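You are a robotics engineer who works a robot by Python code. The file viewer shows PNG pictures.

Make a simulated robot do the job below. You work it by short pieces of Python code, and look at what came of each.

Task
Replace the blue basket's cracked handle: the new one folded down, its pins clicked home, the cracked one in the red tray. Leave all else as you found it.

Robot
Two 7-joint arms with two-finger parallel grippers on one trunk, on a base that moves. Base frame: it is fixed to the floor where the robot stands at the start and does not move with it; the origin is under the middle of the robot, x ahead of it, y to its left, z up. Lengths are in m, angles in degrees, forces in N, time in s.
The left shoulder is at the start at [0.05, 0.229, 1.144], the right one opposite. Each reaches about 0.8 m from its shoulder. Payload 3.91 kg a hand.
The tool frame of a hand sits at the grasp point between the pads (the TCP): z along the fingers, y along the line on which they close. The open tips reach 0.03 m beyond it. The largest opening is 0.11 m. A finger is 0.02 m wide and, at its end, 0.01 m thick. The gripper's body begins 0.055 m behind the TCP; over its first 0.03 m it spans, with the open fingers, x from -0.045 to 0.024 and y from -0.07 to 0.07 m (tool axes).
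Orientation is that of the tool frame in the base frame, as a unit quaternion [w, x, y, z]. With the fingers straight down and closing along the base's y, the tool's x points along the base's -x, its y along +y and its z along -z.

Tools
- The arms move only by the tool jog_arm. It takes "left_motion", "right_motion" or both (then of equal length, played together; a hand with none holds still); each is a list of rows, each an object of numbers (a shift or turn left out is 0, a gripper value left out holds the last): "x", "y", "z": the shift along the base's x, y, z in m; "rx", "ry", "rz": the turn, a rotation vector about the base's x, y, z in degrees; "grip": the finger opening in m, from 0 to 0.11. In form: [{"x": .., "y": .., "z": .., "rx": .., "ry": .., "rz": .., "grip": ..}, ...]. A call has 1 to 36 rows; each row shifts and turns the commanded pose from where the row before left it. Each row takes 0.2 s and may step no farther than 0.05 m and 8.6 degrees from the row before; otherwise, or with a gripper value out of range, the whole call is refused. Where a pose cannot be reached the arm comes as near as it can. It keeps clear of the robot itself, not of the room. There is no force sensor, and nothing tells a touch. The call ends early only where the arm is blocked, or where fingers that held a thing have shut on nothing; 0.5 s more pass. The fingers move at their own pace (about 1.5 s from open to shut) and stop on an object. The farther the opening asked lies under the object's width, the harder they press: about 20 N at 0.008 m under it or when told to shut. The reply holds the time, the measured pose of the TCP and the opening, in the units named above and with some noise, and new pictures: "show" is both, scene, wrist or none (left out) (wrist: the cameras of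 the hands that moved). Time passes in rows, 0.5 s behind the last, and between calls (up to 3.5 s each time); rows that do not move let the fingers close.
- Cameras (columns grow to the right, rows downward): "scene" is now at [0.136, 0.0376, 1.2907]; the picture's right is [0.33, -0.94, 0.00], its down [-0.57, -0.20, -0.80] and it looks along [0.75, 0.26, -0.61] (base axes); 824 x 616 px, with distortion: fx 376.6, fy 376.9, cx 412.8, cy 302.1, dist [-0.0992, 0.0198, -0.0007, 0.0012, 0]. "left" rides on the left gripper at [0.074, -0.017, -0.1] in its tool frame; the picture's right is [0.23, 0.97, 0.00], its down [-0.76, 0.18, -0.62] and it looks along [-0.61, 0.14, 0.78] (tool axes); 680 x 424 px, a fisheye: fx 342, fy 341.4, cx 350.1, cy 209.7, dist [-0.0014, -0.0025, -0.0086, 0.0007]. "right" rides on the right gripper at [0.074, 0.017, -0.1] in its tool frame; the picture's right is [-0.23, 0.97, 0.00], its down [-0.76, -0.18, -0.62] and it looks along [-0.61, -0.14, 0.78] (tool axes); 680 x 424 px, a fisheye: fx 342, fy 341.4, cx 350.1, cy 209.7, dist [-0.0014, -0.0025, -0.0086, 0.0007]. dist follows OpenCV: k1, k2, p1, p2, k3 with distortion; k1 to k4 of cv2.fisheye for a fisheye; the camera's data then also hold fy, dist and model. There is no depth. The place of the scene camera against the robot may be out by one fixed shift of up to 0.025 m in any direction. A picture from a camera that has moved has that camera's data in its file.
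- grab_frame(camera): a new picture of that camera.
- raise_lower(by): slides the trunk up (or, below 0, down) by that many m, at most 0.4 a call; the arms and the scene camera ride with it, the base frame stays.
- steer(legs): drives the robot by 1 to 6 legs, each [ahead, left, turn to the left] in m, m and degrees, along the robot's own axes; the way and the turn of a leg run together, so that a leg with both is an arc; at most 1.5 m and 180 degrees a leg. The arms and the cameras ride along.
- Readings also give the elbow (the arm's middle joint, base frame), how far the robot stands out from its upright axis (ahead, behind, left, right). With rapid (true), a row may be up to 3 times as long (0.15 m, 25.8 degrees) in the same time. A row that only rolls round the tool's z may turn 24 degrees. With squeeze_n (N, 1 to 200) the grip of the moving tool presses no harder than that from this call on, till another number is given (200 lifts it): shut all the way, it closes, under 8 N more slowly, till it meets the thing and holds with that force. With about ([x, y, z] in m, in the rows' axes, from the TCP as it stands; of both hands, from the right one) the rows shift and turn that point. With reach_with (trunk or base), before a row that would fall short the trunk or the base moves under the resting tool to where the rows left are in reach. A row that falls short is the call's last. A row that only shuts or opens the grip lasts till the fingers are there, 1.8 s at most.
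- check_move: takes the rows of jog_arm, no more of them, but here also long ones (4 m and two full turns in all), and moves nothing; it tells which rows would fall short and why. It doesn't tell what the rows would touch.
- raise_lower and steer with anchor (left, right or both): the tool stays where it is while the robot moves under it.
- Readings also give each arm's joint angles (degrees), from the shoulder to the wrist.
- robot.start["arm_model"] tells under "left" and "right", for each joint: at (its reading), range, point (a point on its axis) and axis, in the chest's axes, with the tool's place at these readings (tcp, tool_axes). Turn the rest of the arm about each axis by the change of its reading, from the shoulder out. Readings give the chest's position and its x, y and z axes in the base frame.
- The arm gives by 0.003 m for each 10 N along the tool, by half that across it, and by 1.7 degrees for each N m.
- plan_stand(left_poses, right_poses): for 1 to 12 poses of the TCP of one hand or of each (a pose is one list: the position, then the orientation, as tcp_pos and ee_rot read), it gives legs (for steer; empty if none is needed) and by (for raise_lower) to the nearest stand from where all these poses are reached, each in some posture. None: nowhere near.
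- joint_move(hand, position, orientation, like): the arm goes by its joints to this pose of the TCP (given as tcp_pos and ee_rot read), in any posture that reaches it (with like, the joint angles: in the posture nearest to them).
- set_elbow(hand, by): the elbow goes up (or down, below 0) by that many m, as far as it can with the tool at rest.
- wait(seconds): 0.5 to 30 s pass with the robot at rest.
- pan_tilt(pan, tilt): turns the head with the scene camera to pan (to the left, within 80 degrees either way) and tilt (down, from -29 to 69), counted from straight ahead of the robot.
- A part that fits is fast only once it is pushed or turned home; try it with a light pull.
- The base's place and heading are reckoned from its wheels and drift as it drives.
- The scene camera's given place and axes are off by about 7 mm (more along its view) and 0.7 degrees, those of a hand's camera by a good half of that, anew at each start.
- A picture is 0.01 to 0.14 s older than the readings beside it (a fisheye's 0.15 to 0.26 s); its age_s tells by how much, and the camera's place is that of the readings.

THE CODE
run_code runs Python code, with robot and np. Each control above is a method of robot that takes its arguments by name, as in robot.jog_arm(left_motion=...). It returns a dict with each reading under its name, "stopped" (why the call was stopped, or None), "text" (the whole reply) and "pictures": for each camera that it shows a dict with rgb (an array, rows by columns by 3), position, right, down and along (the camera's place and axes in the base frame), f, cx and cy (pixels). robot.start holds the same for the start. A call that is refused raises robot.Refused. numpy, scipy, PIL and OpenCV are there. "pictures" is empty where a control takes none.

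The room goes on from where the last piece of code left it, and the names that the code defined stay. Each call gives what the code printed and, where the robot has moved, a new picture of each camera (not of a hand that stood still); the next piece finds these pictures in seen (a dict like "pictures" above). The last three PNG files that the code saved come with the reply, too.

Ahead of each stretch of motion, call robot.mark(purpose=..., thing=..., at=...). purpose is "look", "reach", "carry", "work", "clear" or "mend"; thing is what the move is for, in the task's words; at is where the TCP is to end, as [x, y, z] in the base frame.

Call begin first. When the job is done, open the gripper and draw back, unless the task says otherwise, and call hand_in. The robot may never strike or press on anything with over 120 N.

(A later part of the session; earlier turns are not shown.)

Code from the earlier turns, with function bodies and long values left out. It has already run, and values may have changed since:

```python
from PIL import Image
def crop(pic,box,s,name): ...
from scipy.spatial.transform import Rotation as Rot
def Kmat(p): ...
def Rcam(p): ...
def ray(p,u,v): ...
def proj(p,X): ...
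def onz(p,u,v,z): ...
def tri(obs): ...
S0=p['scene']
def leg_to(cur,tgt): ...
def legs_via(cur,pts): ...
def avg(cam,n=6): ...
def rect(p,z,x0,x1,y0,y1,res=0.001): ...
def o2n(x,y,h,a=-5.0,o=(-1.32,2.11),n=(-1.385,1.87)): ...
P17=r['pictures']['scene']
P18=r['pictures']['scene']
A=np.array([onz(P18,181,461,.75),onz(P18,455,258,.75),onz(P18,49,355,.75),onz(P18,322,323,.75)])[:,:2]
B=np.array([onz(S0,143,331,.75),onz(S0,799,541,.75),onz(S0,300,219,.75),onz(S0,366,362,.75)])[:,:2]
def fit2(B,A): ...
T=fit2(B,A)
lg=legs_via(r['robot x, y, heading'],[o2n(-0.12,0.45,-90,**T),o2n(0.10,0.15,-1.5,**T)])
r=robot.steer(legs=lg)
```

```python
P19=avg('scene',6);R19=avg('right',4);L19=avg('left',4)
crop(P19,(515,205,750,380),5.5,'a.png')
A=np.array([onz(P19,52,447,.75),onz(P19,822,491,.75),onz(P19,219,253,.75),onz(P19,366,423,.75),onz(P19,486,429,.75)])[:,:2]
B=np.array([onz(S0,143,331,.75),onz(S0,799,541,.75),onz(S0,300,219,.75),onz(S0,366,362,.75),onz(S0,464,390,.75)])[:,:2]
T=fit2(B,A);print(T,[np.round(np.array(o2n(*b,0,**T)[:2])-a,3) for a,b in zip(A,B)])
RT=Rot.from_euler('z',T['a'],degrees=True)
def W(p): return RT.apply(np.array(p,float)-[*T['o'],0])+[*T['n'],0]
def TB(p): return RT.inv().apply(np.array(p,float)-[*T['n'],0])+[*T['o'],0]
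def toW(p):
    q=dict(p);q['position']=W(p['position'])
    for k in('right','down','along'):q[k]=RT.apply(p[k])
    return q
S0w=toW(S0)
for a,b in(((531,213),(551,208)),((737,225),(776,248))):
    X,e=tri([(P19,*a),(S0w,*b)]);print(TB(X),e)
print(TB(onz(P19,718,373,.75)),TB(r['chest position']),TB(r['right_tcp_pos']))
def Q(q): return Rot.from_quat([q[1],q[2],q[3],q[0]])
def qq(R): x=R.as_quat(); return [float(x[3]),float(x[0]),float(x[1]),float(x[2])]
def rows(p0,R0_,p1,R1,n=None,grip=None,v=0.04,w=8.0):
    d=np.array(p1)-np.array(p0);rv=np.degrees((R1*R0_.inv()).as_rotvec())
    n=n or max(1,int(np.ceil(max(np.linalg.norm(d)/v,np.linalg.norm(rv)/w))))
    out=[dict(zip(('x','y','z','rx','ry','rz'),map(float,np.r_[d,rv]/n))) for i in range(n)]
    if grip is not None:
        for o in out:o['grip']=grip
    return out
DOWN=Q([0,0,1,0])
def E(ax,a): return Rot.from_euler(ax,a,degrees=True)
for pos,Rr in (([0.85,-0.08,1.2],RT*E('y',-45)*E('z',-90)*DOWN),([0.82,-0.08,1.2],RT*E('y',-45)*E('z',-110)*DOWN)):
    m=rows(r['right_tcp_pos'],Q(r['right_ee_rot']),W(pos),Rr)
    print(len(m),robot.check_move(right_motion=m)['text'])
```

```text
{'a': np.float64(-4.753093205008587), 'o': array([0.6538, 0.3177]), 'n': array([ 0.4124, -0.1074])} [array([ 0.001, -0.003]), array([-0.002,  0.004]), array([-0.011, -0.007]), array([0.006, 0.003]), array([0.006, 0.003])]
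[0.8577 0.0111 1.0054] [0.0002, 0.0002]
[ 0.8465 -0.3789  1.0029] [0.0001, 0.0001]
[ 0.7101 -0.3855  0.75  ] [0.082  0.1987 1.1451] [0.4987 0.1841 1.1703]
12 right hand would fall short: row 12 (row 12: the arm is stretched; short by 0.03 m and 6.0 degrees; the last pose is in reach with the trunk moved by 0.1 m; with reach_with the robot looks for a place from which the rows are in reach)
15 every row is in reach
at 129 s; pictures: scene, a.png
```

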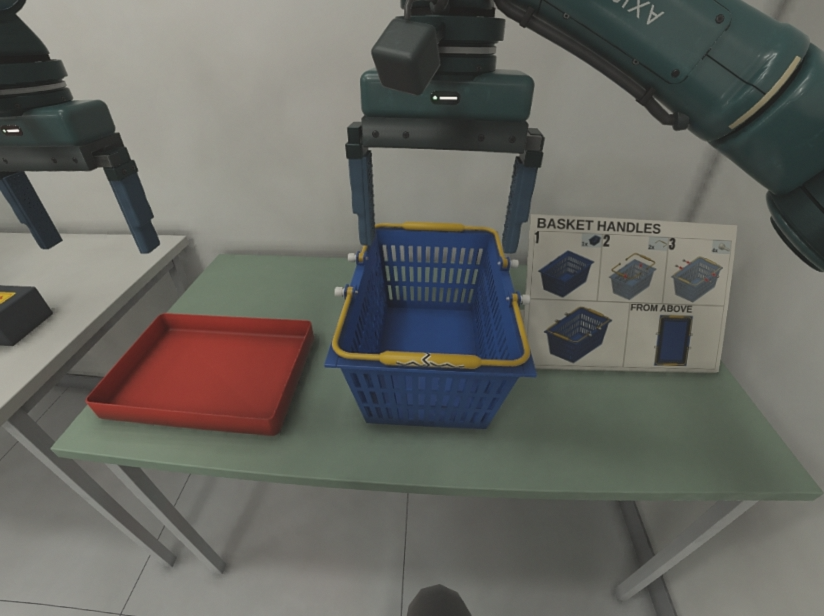

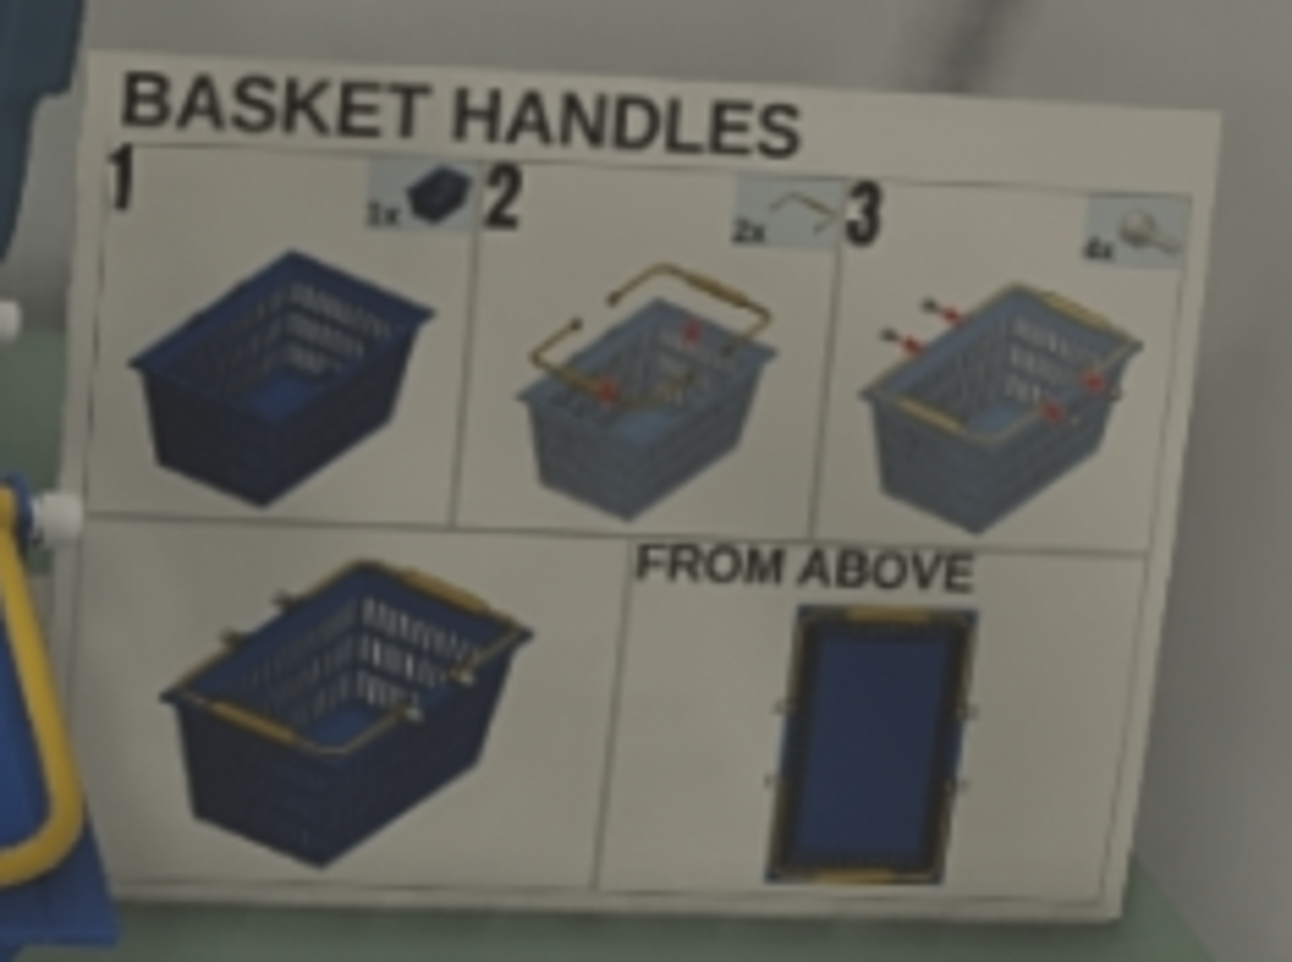

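```python
home=dict(r)
pos=W([0.82,-0.02,1.2]);Rr=RT*E('y',-45)*E('z',-110)*DOWN
m=rows(r['right_tcp_pos'],Q(r['right_ee_rot']),pos,Rr)
print(robot.check_move(right_motion=m)['text'])
robot.mark(purpose="look", thing="new handle", at=pos.tolist())
r=robot.jog_arm(right_motion=m)
print(r['text'])
```

```text
every row is in reach
time: 132.7
left_tcp_pos: [0.2915, 0.1098, 1.1518]
left_ee_rot: [0.0, 0.067, 0.998, 0.0]
left_gripper_width: 0.11
left_joint angles: [-21.7, 128.0, 33.9, 97.6, 125.4, -91.3, 26.4]
left_elbow: [0.034, 0.2647, 1.322]
right_tcp_pos: [0.5492, -0.4547, 1.2012]
right_ee_rot: [0.233, 0.778, 0.498, 0.305]
right_gripper_width: 0.11
right_joint angles: [107.1, 11.8, -84.0, 32.7, -103.3, 66.4, -50.5]
right_elbow: [0.1338, -0.4943, 1.2376]
right joints allow a turn about the tool's z of: [220.0, -120.0]
trunk travel left (down, up): [-0.364, 0.139]
robot x, y, heading: [-0.1654, -0.1821, -7.5]
stands out: [0.815, 0.295, 0.54, 0.334]
chest position: [-0.1667, -0.1785, 1.1452]
chest axes: [[0.9909, -0.1349, -0.0001], [0.1349, 0.9909, 0.0], [0.0001, 0.0, 1.0]]
head pan, tilt: [5.1, 37.9]
at 133 s; pictures: scene, right
```

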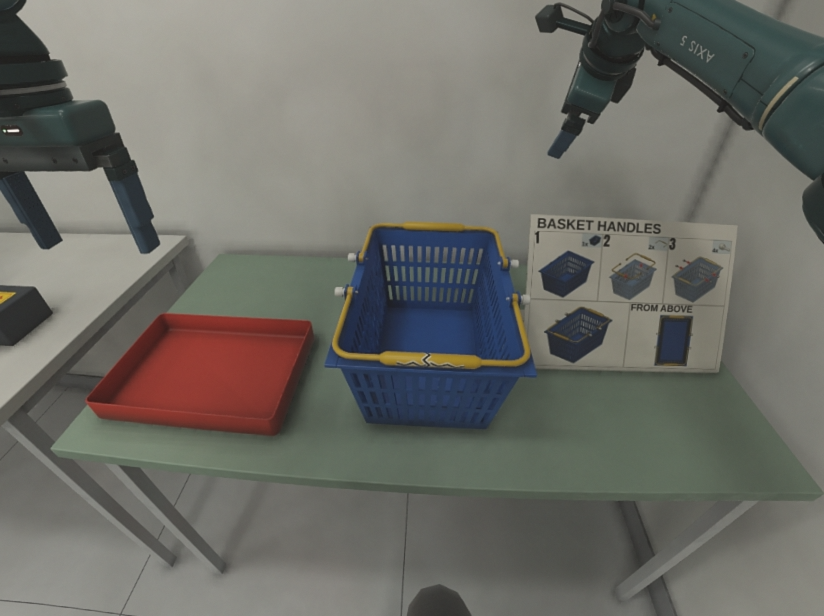

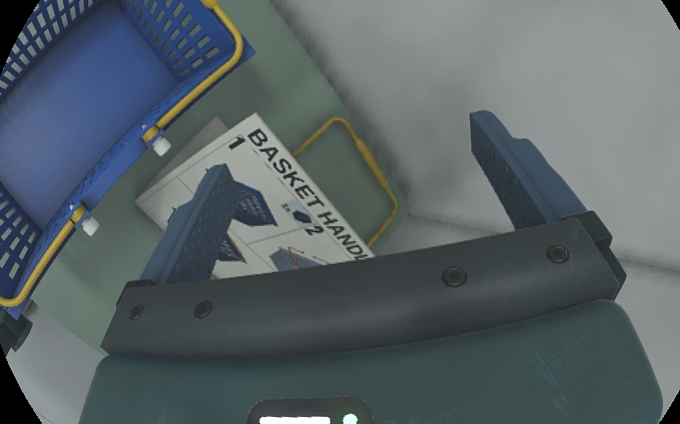

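```python
R20=avg('right',6);P20=avg('scene',6)
crop(R20,(260,90,440,280),6,'a.png')
crop(R20,(40,90,260,260),6,'b.png')
crop(P20,(315,210,545,440),5,'c.png')
for n,(u,v,z) in dict(cornerL=(337,119,.757),cornerR=(396,208,.757),gripL=(357,140,.76),gripR=(388,189,.76),legL=(295,155,.757),legR=(368,246,.757),tabcorner=(410,208,.75),tabback=(300,50,.75),tabright=(380,252,.75),cardbase=(219,117,.752),cardfront=(135,202,.752),cardtop=(255,113,1.005)).items(): print(n,TB(onz(R20,u,v,z)))
print(TB(R20['position']))
print('wall',TB(onz(P20,60,385,0)),TB(onz(P20,95,388,0)),TB(onz(P20,617,503,0)),TB(onz(P20,660,612,0)))
```

```text
cornerL [ 1.0943 -0.1625  0.757 ]
cornerR [ 1.0833 -0.4099  0.757 ]
gripL [ 1.101  -0.2232  0.76  ]
gripR [ 1.093  -0.3575  0.76  ]
legL [ 0.9811 -0.1512  0.757 ]
legR [ 0.9731 -0.4101  0.757 ]
tabcorner [ 1.1183 -0.4507  0.75  ]
tabback [ 1.1244 -0.0145  0.75  ]
tabright [ 0.9879 -0.4548  0.75  ]
cardbase [ 0.9252 -0.0091  0.752 ]
cardfront [ 0.7347 -0.0043  0.752 ]
cardtop [ 0.8855 -0.0054  1.005 ]
[0.7778 0.0433 1.3033]
wall [1.1891 1.8872 0.    ] [1.1864 1.6944 0.    ] [ 0.7881 -0.4761 -0.    ] [ 0.4713 -0.4917  0.    ]
at 133 s; pictures: a.png, b.png, c.png
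```

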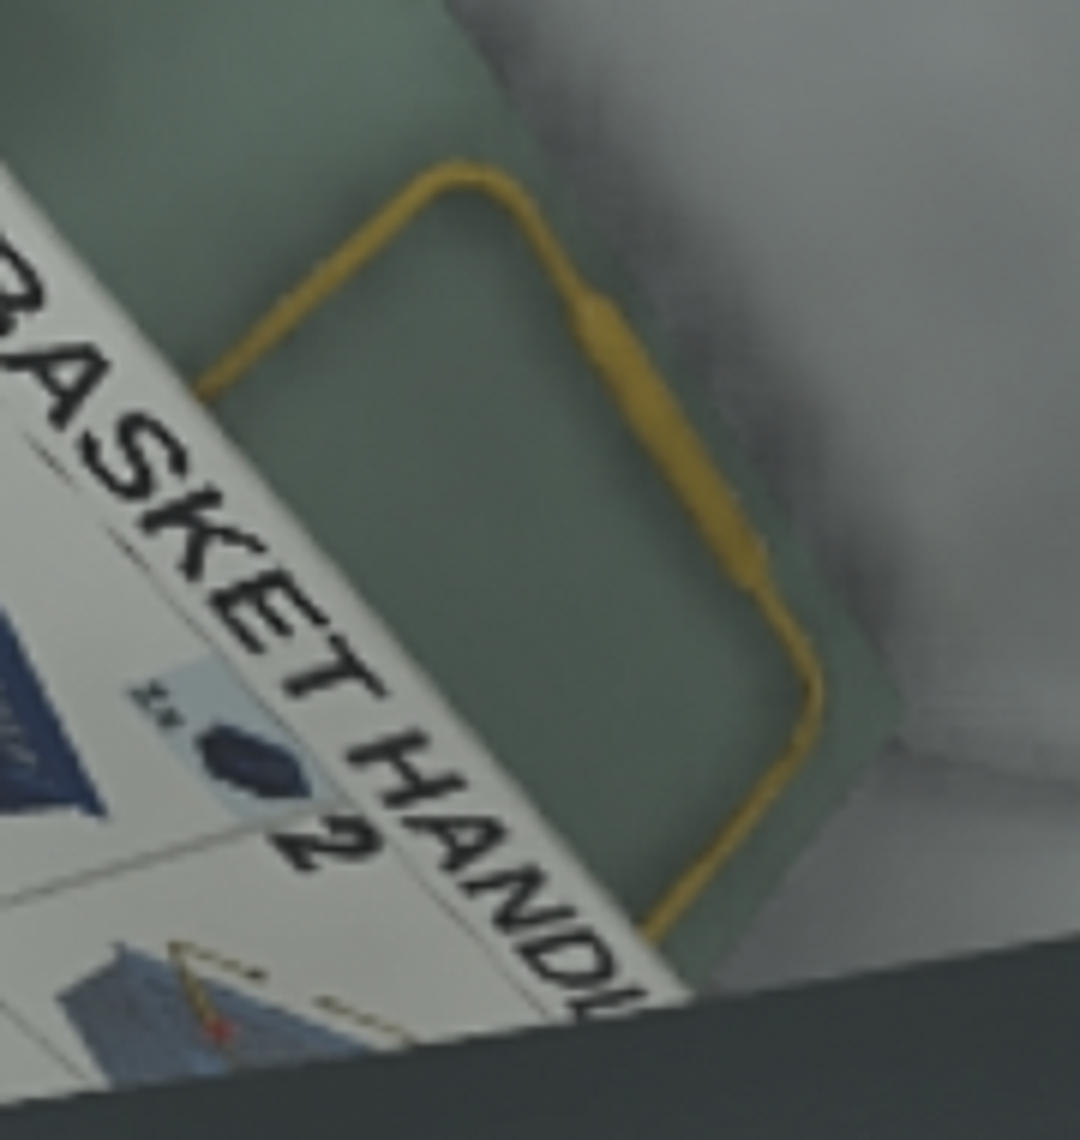

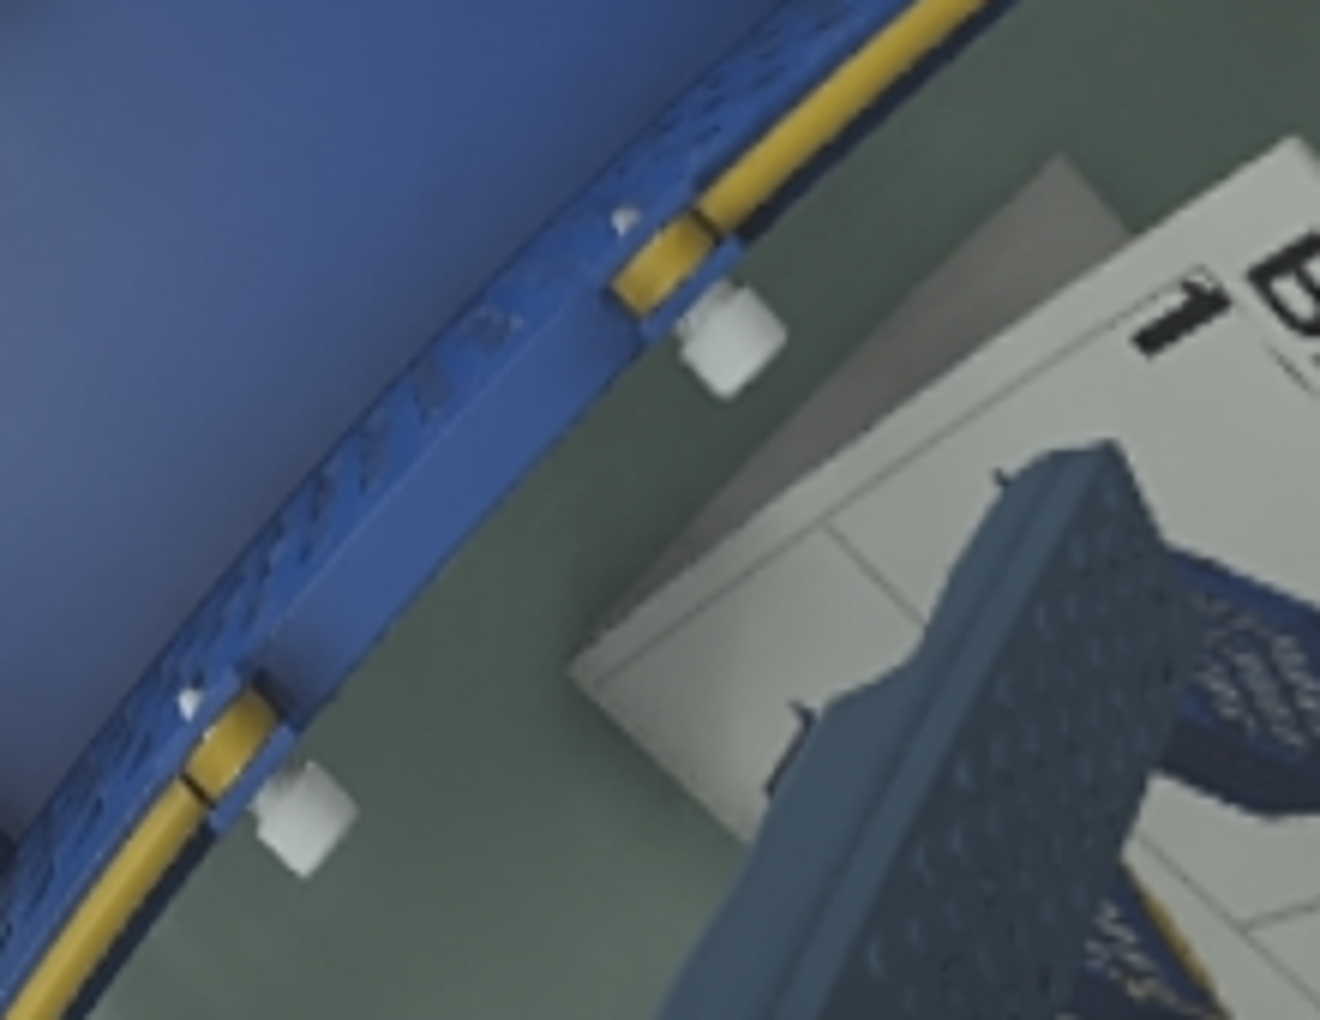

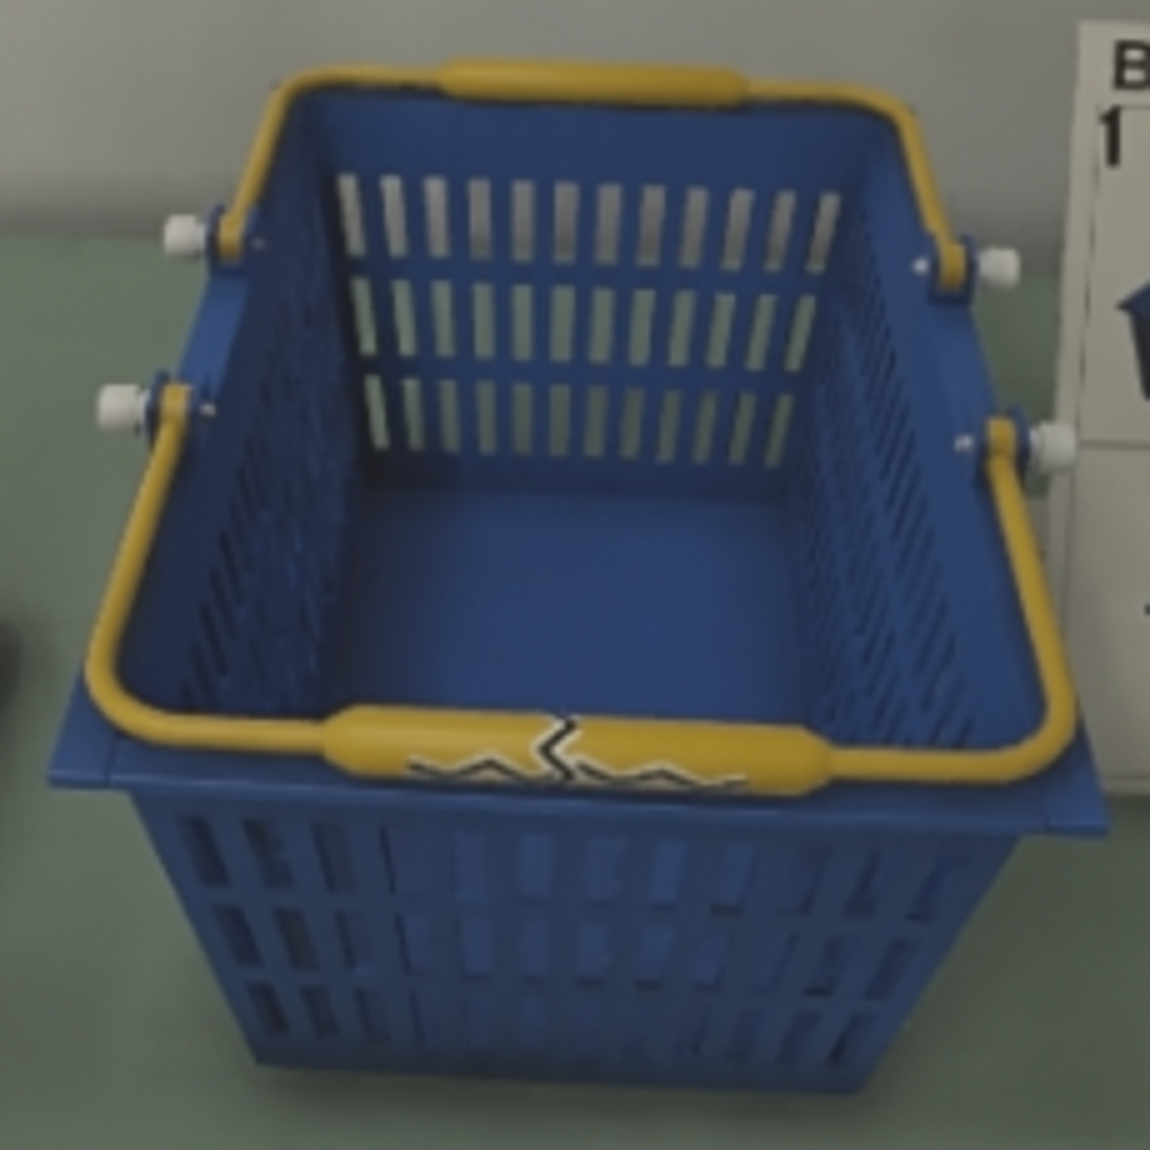

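```python
robot.mark(purpose="look", thing="new handle", at=list(r['right_tcp_pos']))
r=robot.pan_tilt(pan=0,tilt=69)
P21=r['pictures']['scene']
print(P21['position'],TB(P21['position']))
```

```text
[-0.0706 -0.1918  1.2397] [0.1794 0.1936 1.2397]
at 134 s; pictures: scene
```

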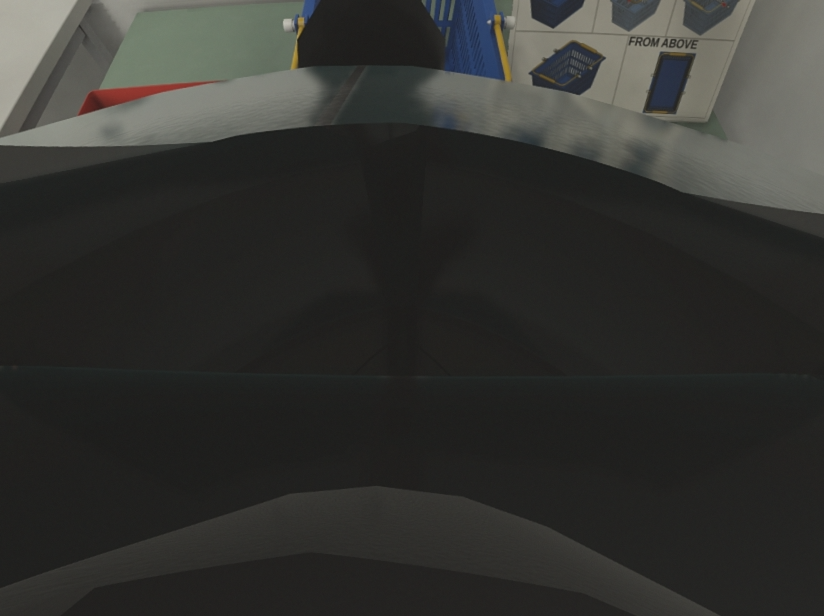

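```python
r=robot.pan_tilt(pan=0,tilt=38)
pos=W([0.52,0.02,1.13]);Rr=RT*E('y',20)*E('z',-185)*DOWN
m=rows(r['right_tcp_pos'],Q(r['right_ee_rot']),pos,Rr)
c=robot.check_move(right_motion=m)['text'];print(c)
if 'every row' in c:
    robot.mark(purpose="look", thing="room for the base at the table", at=pos.tolist())
    r=robot.jog_arm(right_motion=m)
    print(r['text'])
```

```text
every row is in reach
time: 138.4
left_tcp_pos: [0.2914, 0.111, 1.1514]
left_ee_rot: [0.0, 0.067, 0.998, 0.0]
left_gripper_width: 0.11
left_joint angles: [-21.7, 127.9, 33.8, 97.6, 125.4, -91.3, 26.4]
left_elbow: [0.034, 0.2647, 1.322]
right_tcp_pos: [0.2548, -0.3951, 1.1286]
right_ee_rot: [0.004, 0.981, -0.084, -0.175]
right_gripper_width: 0.11
right_joint angles: [120.6, 28.5, -107.7, 79.2, -49.1, 107.5, 52.0]
right_elbow: [0.0774, -0.5742, 1.2799]
right joints allow a turn about the tool's z of: [140.0, -230.0]
trunk travel left (down, up): [-0.364, 0.139]
robot x, y, heading: [-0.1654, -0.1821, -7.4]
stands out: [0.579, 0.295, 0.54, 0.431]
chest position: [-0.167, -0.1787, 1.1435]
chest axes: [[0.9909, -0.1348, -0.0002], [0.1348, 0.9909, -0.0001], [0.0002, 0.0001, 1.0]]
head pan, tilt: [0.0, 38.0]
at 138 s; pictures: scene, right
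```

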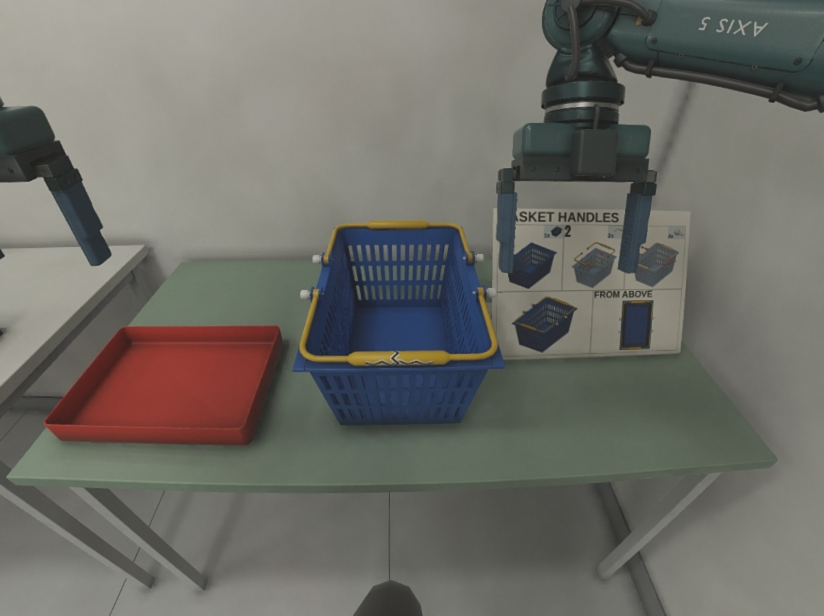

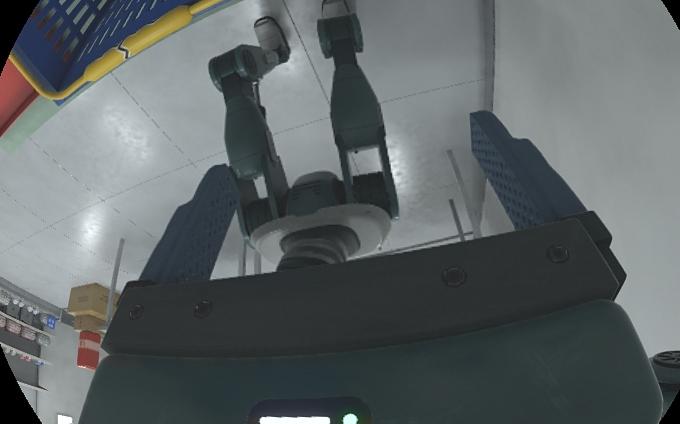

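```python
R22=avg('right',4);P22=avg('scene',6)
im=Image.fromarray(np.clip((R22['rgb']/255.)**0.6*255,0,255).astype(np.uint8)).crop((180,0,440,290)).resize((1040,1160),Image.BICUBIC);im.save('a.png')
Cp=np.array(r['chest position']);Cp[2]=0;Ca=np.array(r['chest axes'])
def inbody(p,u,v):
    o,d=ray(p,u,v);return Ca@(o-Cp),Ca@d
print(inbody(R22,0,0)[0])
for n,(u,v) in dict(wheelL=(270,35),wheelR=(337,5),kneeL=(233,65),kneeR=(341,35),kneeRout=(363,38),kneeLout=(208,70),hipRout=(398,195),hipLout=(238,220),hipR=(372,190),hipL=(262,212),skirtR=(392,222),skirtL=(250,238),skirtF=(318,207),waistR=(346,255),waistL=(277,265),pelvisbot=(316,172)).items():
    o,d=inbody(R22,u,v)
    print(n,[np.round(o+d*(x-o[0])/d[0],3) for x in (-0.05,0,0.1,0.2,0.25)])
```

```text
[ 0.5495 -0.1736  1.1999]
wheelL [array([-0.05 ,  0.163, -0.085]), array([0.   , 0.135, 0.022]), array([0.1  , 0.079, 0.237]), array([0.2  , 0.023, 0.451]), array([ 0.25 , -0.005,  0.558])]
wheelR [array([-0.05 , -0.127, -0.174]), array([ 0.   , -0.131, -0.059]), array([ 0.1  , -0.139,  0.17 ]), array([ 0.2  , -0.147,  0.399]), array([ 0.25 , -0.15 ,  0.514])]
kneeL [array([-0.05 ,  0.31 ,  0.056]), array([0.   , 0.27 , 0.152]), array([0.1  , 0.189, 0.342]), array([0.2  , 0.108, 0.533]), array([0.25 , 0.068, 0.629])]
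kneeR [array([-0.05 , -0.118,  0.101]), array([ 0.   , -0.123,  0.193]), array([ 0.1  , -0.132,  0.376]), array([ 0.2  , -0.141,  0.559]), array([ 0.25 , -0.146,  0.651])]
kneeRout [array([-0.05 , -0.189,  0.163]), array([ 0.   , -0.188,  0.25 ]), array([ 0.1  , -0.185,  0.423]), array([ 0.2  , -0.182,  0.596]), array([ 0.25 , -0.181,  0.682])]
kneeLout [array([-0.05 ,  0.435,  0.012]), array([0.   , 0.384, 0.111]), array([0.1  , 0.283, 0.309]), array([0.2  , 0.181, 0.507]), array([0.25 , 0.13 , 0.606])]
hipRout [array([-0.05 , -0.172,  0.81 ]), array([ 0.   , -0.172,  0.842]), array([ 0.1  , -0.172,  0.907]), array([ 0.2  , -0.173,  0.972]), array([ 0.25 , -0.173,  1.005])]
hipLout [array([-0.05 ,  0.203,  0.776]), array([0.   , 0.172, 0.811]), array([0.1  , 0.109, 0.882]), array([0.2  , 0.046, 0.953]), array([0.25 , 0.015, 0.988])]
hipR [array([-0.05 , -0.12 ,  0.782]), array([ 0.   , -0.125,  0.817]), array([ 0.1  , -0.134,  0.887]), array([ 0.2  , -0.142,  0.956]), array([ 0.25 , -0.147,  0.991])]
hipL [array([-0.05 ,  0.139,  0.77 ]), array([0.   , 0.113, 0.806]), array([0.1  , 0.061, 0.878]), array([0.2  , 0.008, 0.949]), array([ 0.25 , -0.018,  0.985])]
skirtR [array([-0.05 , -0.148,  0.869]), array([ 0.   , -0.15 ,  0.897]), array([ 0.1  , -0.155,  0.952]), array([ 0.2  , -0.159,  1.007]), array([ 0.25 , -0.161,  1.035])]
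skirtL [array([-0.05 ,  0.168,  0.832]), array([0.   , 0.14 , 0.863]), array([0.1  , 0.083, 0.924]), array([0.2  , 0.026, 0.986]), array([ 0.25 , -0.003,  1.016])]
skirtF [array([-0.05 ,  0.002,  0.793]), array([ 0.   , -0.013,  0.827]), array([ 0.1  , -0.042,  0.895]), array([ 0.2  , -0.071,  0.963]), array([ 0.25 , -0.086,  0.997])]
waistR [array([-0.05 , -0.047,  0.919]), array([ 0.   , -0.058,  0.943]), array([ 0.1  , -0.079,  0.99 ]), array([ 0.2  , -0.1  ,  1.036]), array([ 0.25, -0.11,  1.06])]
waistL [array([-0.05 ,  0.101,  0.911]), array([0.   , 0.078, 0.935]), array([0.1  , 0.032, 0.983]), array([ 0.2  , -0.013,  1.032]), array([ 0.25 , -0.036,  1.056])]
pelvisbot [array([-0.05 ,  0.001,  0.695]), array([ 0.   , -0.014,  0.737]), array([ 0.1  , -0.043,  0.822]), array([ 0.2  , -0.072,  0.906]), array([ 0.25 , -0.086,  0.948])]
at 138 s; pictures: a.png
```

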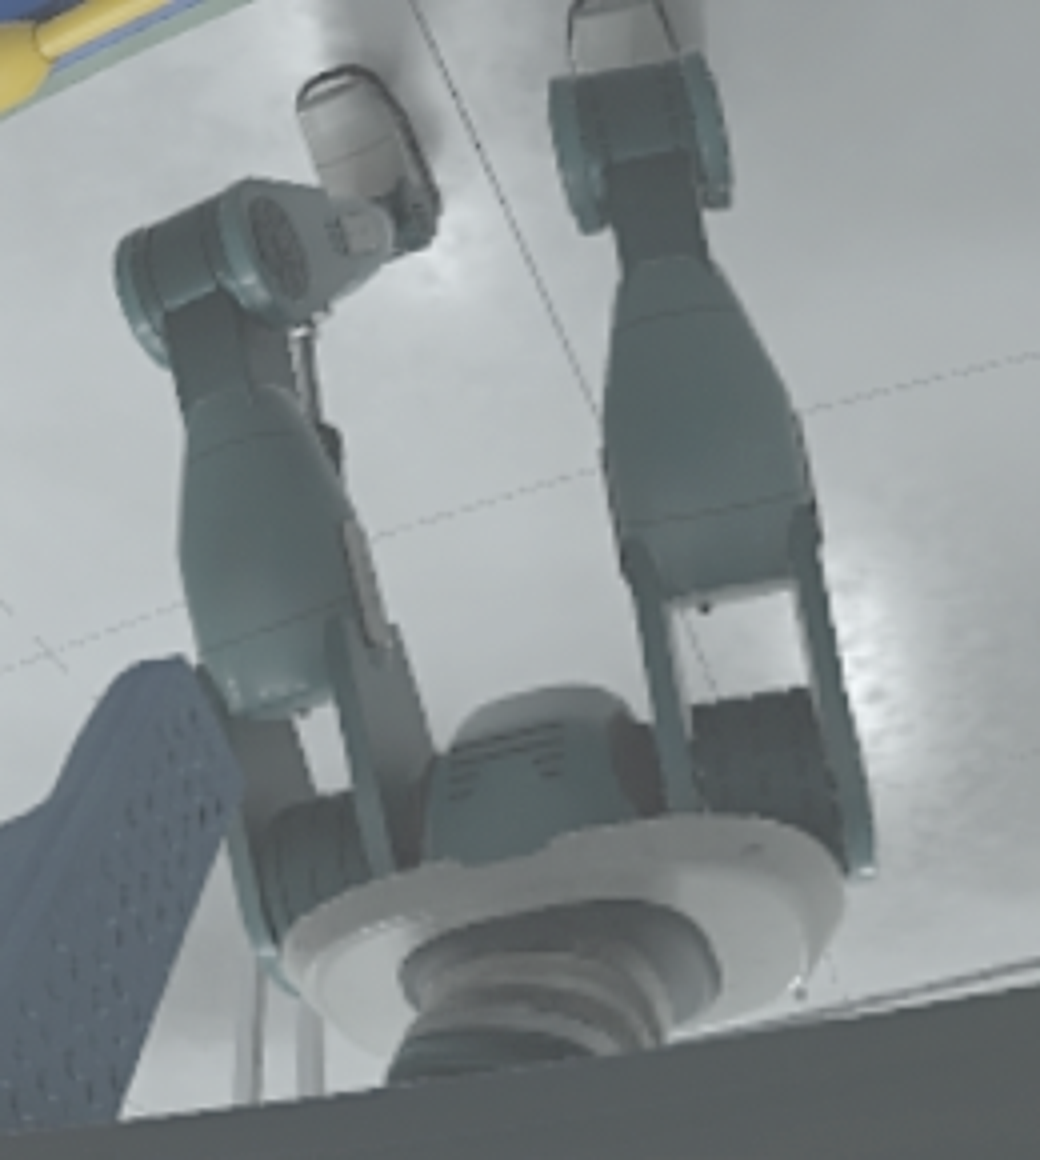

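```python
print('pinR',tri([(P20,525.5,299.5),(R20,91,226.3),(R19,277,236)]))
print('pinR far',tri([(P20,515,263.5),(R20,162,146.5)]))
print('pinL',onz(P20,339,291,.942),'pinR',onz(P20,525.5,299.5,.942))
robot.mark(purpose="reach", thing="cracked handle's pins", at=W([0.68,0.01,1.13]).tolist())
r=robot.steer(legs=[[0.16,0,0]])
print(r['text'])
P23=avg('scene',6);R23=avg('right',4);L23=avg('left',4)
crop(P23,(240,240,560,540),4,'a.png')
```

```text
pinR (array([ 0.4321, -0.3956,  0.9353]), [0.0096, 0.0008, 0.0094])
pinR far (array([ 0.5459, -0.4045,  0.9264]), [0.0036, 0.0036])
pinL [ 0.4548 -0.0941  0.942 ] pinR [ 0.4195 -0.381   0.942 ]
time: 140.1
left_tcp_pos: [0.4522, 0.0867, 1.1523]
left_ee_rot: [0.0, 0.067, 0.998, 0.0]
left_gripper_width: 0.11
left_joint angles: [-21.7, 127.9, 33.8, 97.6, 125.4, -91.3, 26.4]
left_elbow: [0.1938, 0.2413, 1.3221]
right_tcp_pos: [0.4148, -0.4157, 1.1295]
right_ee_rot: [0.004, 0.981, -0.083, -0.175]
right_gripper_width: 0.11
right_joint angles: [120.5, 28.4, -107.6, 79.1, -49.2, 107.6, 51.8]
right_elbow: [0.2365, -0.5952, 1.2838]
trunk travel left (down, up): [-0.364, 0.139]
robot x, y, heading: [-0.0085, -0.2001, -7.7]
stands out: [0.58, 0.295, 0.54, 0.431]
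chest position: [-0.0066, -0.2016, 1.1443]
chest axes: [[0.9908, -0.1353, -0.0004], [0.1353, 0.9908, 0.0], [0.0004, 0.0, 1.0]]
head pan, tilt: [0.0, 38.0]
at 140 s; pictures: scene, right, left, a.png
```

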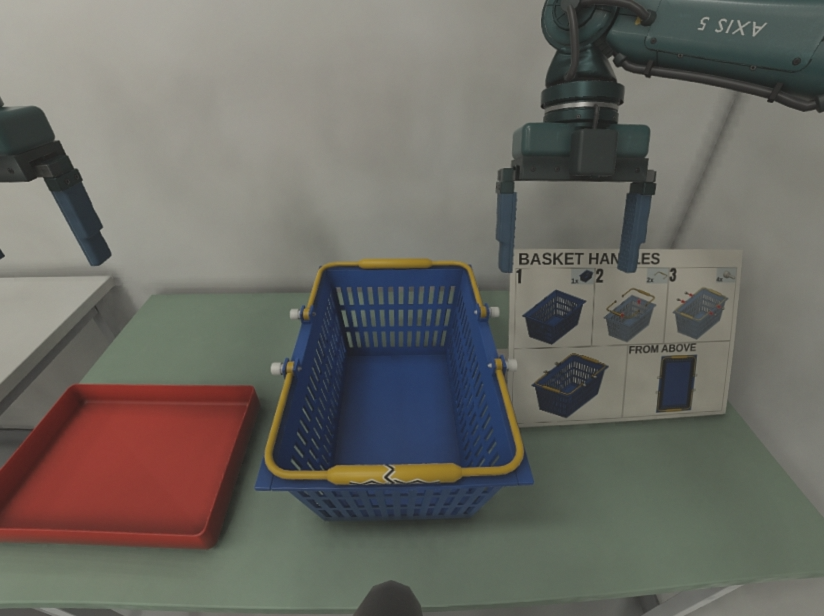

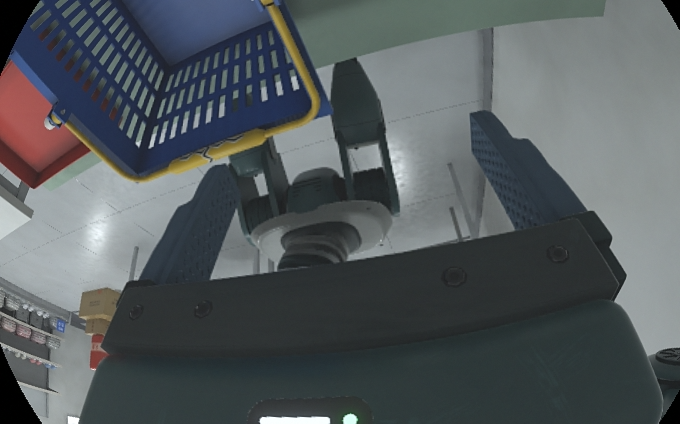

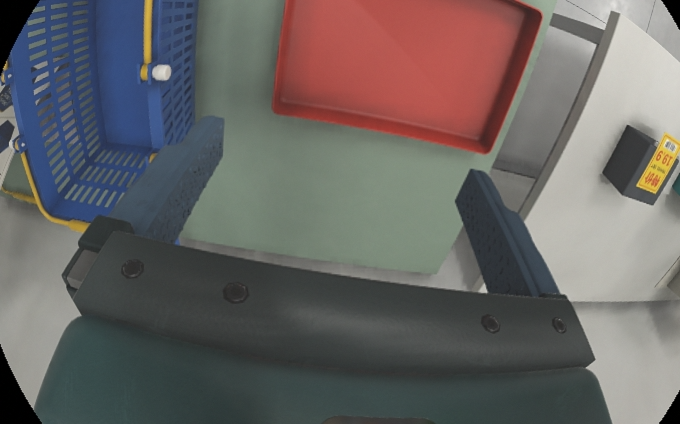

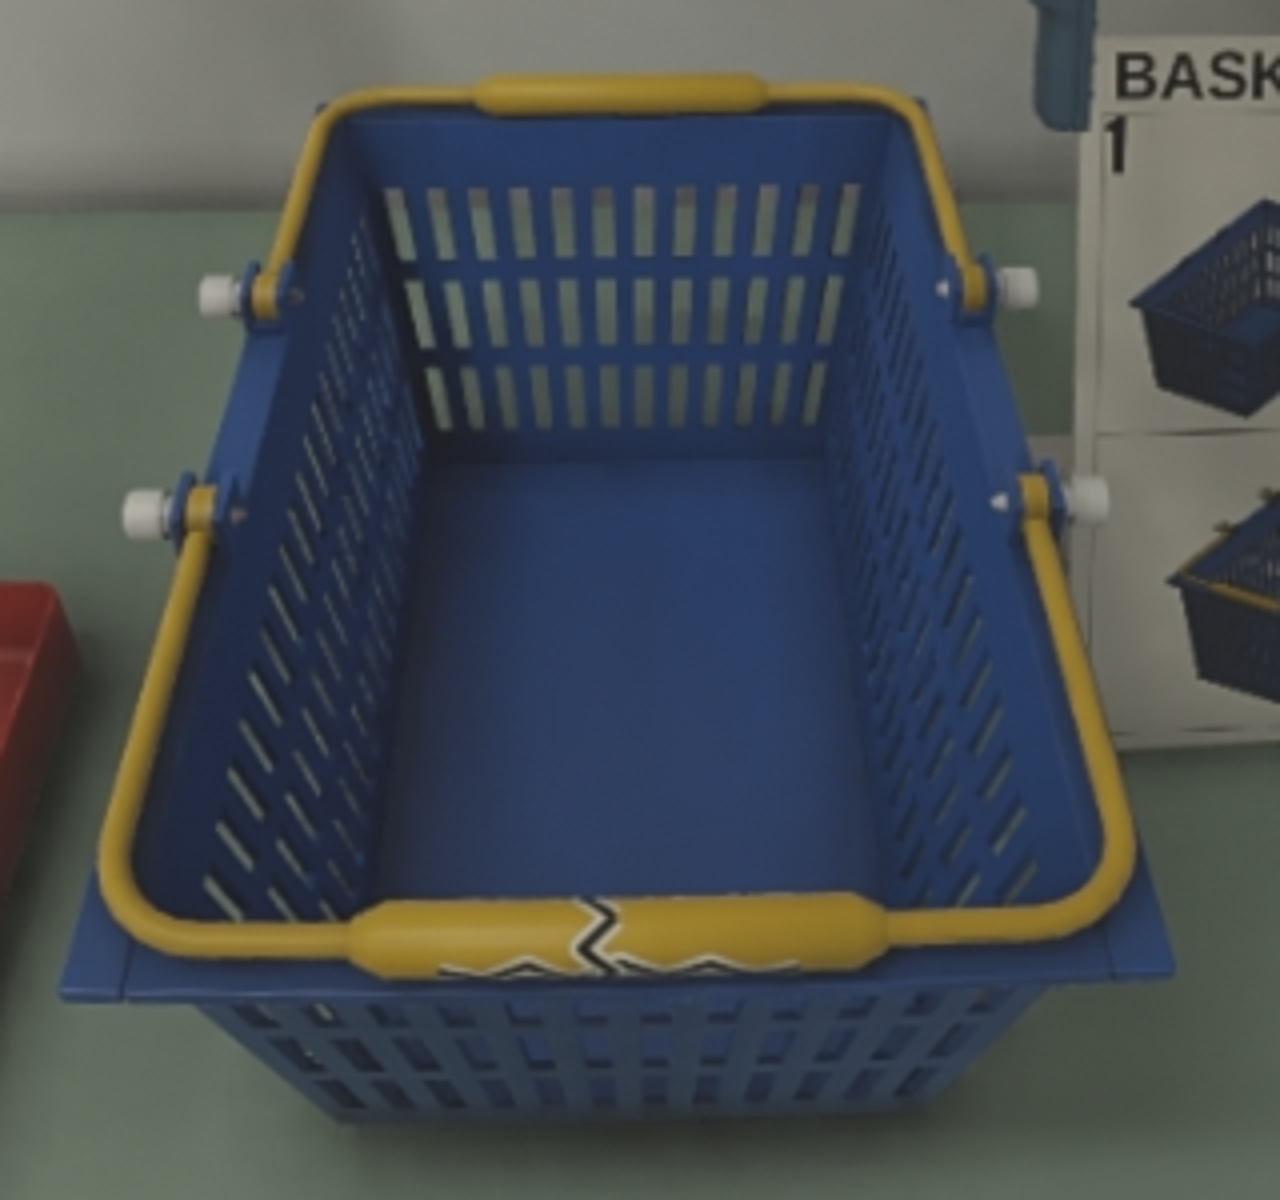

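```python
pl=onz(P23,276.5,368.5,.94);pr=onz(P23,512.5,364.8,.94);print(pl,pr,np.degrees(np.arctan2(*(pl-pr)[:2])))
print(tri([(P23,276.5,368.5),(L23,163,72.5),(R23,48,124)]))
def state(n=4):
    rs=[robot.grab_frame(camera='scene') for i in range(n)]
    return rs
g=robot.grab_frame(camera='right');print([k for k in g])
YAW=-7.0
RB=E('z',YAW)
RRd=RB*E('z',-90)*DOWN; RLd=RB*E('z',90)*DOWN
def pose(h,rr=None):
    rr=rr or r; return np.array(rr[h+'_tcp_pos']),Q(rr[h+'_ee_rot'])
tr=np.array([0.425,-0.388,1.065]);tl=np.array([0.457,-0.135,1.065])
mr=rows(*pose('right'),tr,RRd,n=13,grip=0.04);ml=rows(*pose('left'),tl,RLd,n=13,grip=0.04)
c=robot.check_move(right_motion=mr,left_motion=ml)['text'];print(c)
if 'every row' in c:
    robot.mark(purpose="reach", thing="cracked handle's right pin", at=tr.tolist())
    r=robot.jog_arm(right_motion=mr,left_motion=ml)
    print(r['text'])
```

```text
[ 0.4653 -0.0947  0.94  ] [ 0.4324 -0.3873  0.94  ] 6.41720826847165
(array([ 0.4647, -0.0987,  0.9424]), [0.0035, 0.0035, 0.0032])
['stopped', 'text', 'taken', 'pictures']
every row is in reach
time: 143.7
left_tcp_pos: [0.4559, -0.1363, 1.0637]
left_ee_rot: [-0.001, -0.663, 0.749, 0.0]
left_gripper_width: 0.0396
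left_joint angles: [-61.6, 146.8, 73.1, 99.0, 113.2, -86.0, 152.4]
left_elbow: [0.3311, 0.1377, 1.2685]
right_tcp_pos: [0.4244, -0.3894, 1.0641]
right_ee_rot: [0.0, 0.749, 0.662, -0.001]
right_gripper_width: 0.0398
right_joint angles: [109.7, 34.3, -95.9, 98.3, -73.1, 93.1, -27.2]
right_elbow: [0.2409, -0.6266, 1.235]
left joints allow a turn about the tool's z of: [320.0, -20.0]
right joints allow a turn about the tool's z of: [220.0, -140.0]
trunk travel left (down, up): [-0.364, 0.139]
robot x, y, heading: [-0.008, -0.2002, -7.7]
stands out: [0.509, 0.295, 0.45, 0.45]
chest position: [-0.0065, -0.2021, 1.1452]
chest axes: [[0.9908, -0.1353, -0.0001], [0.1353, 0.9908, 0.0001], [0.0, -0.0001, 1.0]]
head pan, tilt: [0.0, 38.0]
at 144 s; pictures: scene, right, left
```

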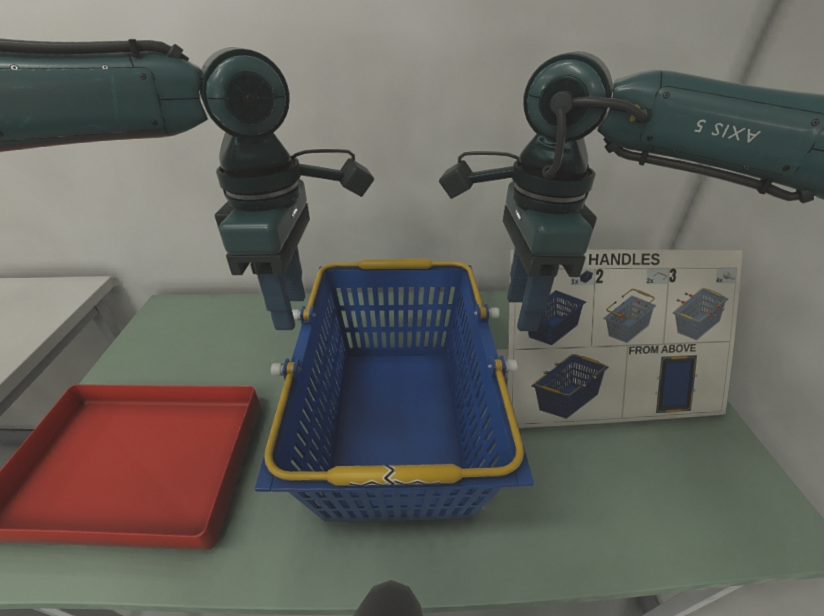

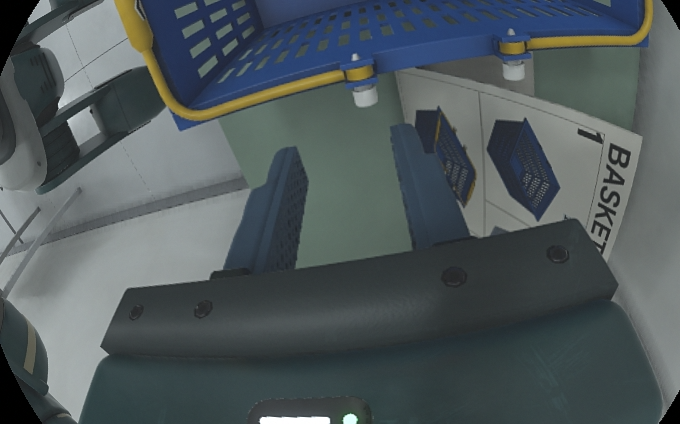

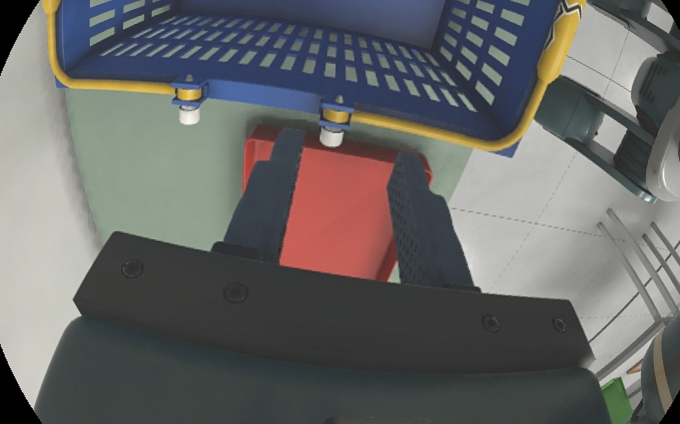

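```python
from PIL import ImageDraw
P24=avg('scene',6);R24=avg('right',6);L24=avg('left',6)
def patches(items,name,half=20,s=8,cols=4,gam=0.7):
    n=len(items);rws=(n+cols-1)//cols;sz=2*half*s
    out=Image.new('RGB',(min(cols,n)*(sz+4),rws*(sz+4)),'white')
    for i,it in enumerate(items):
        q,u,v=it[:3];u0=int(round(u))-half;v0=int(round(v))-half
        a=np.clip((q['rgb']/255.)**gam*255,0,255).astype(np.uint8)
        im=Image.fromarray(a).crop((u0,v0,u0+2*half,v0+2*half)).resize((sz,sz),Image.BICUBIC);d=ImageDraw.Draw(im)
        st=5 if s>=8 else 10
        for k in range(2*half):
            c=(k+.5)*s
            if (u0+k)%st==0: d.line([c,0,c,6],fill='red');d.text((c-8,7),str(u0+k),fill='red')
            if (v0+k)%st==0: d.line([0,c,6,c],fill='red');d.text((8,c-5),str(v0+k),fill='red')
        for k in range(2*half):
            for j in range(2*half):
                if (u0+k)%st==0 and (v0+j)%st==0: d.point([(k+.5)*s,(j+.5)*s],fill='red')
        if len(it)>3:
            for (a_,b_) in np.atleast_2d(it[3]):
                x=(a_-u0+.5)*s;y=(b_-v0+.5)*s;d.line([x-2,y,x+2,y],fill='lime');d.line([x,y-2,x,y+2],fill='lime')
        out.paste(im,((i%cols)*(sz+4),(i//cols)*(sz+4)))
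    out.save(name)
patches([(R24,361,80),(R24,512,55),(L24,335,120),(L24,189,100)],'a.png',half=35,s=9,cols=2)
patches([(R24,290,165),(R24,405,140),(R19,222,180),(R19,485,125),(L24,290,145),(L24,408,170),(L19,210,130),(L19,473,185)],'b.png',half=24,s=8)
ps=[robot.grab_frame(camera='right')['pictures']['right']['position'] for i in range(5)];print(np.array(ps))
```

```text
[[ 0.4508 -0.3185  1.1652]
 [ 0.4508 -0.3185  1.1652]
 [ 0.4508 -0.3185  1.1652]
 [ 0.4508 -0.3185  1.1652]
 [ 0.4508 -0.3185  1.1652]]
at 144 s; pictures: a.png, b.png
```

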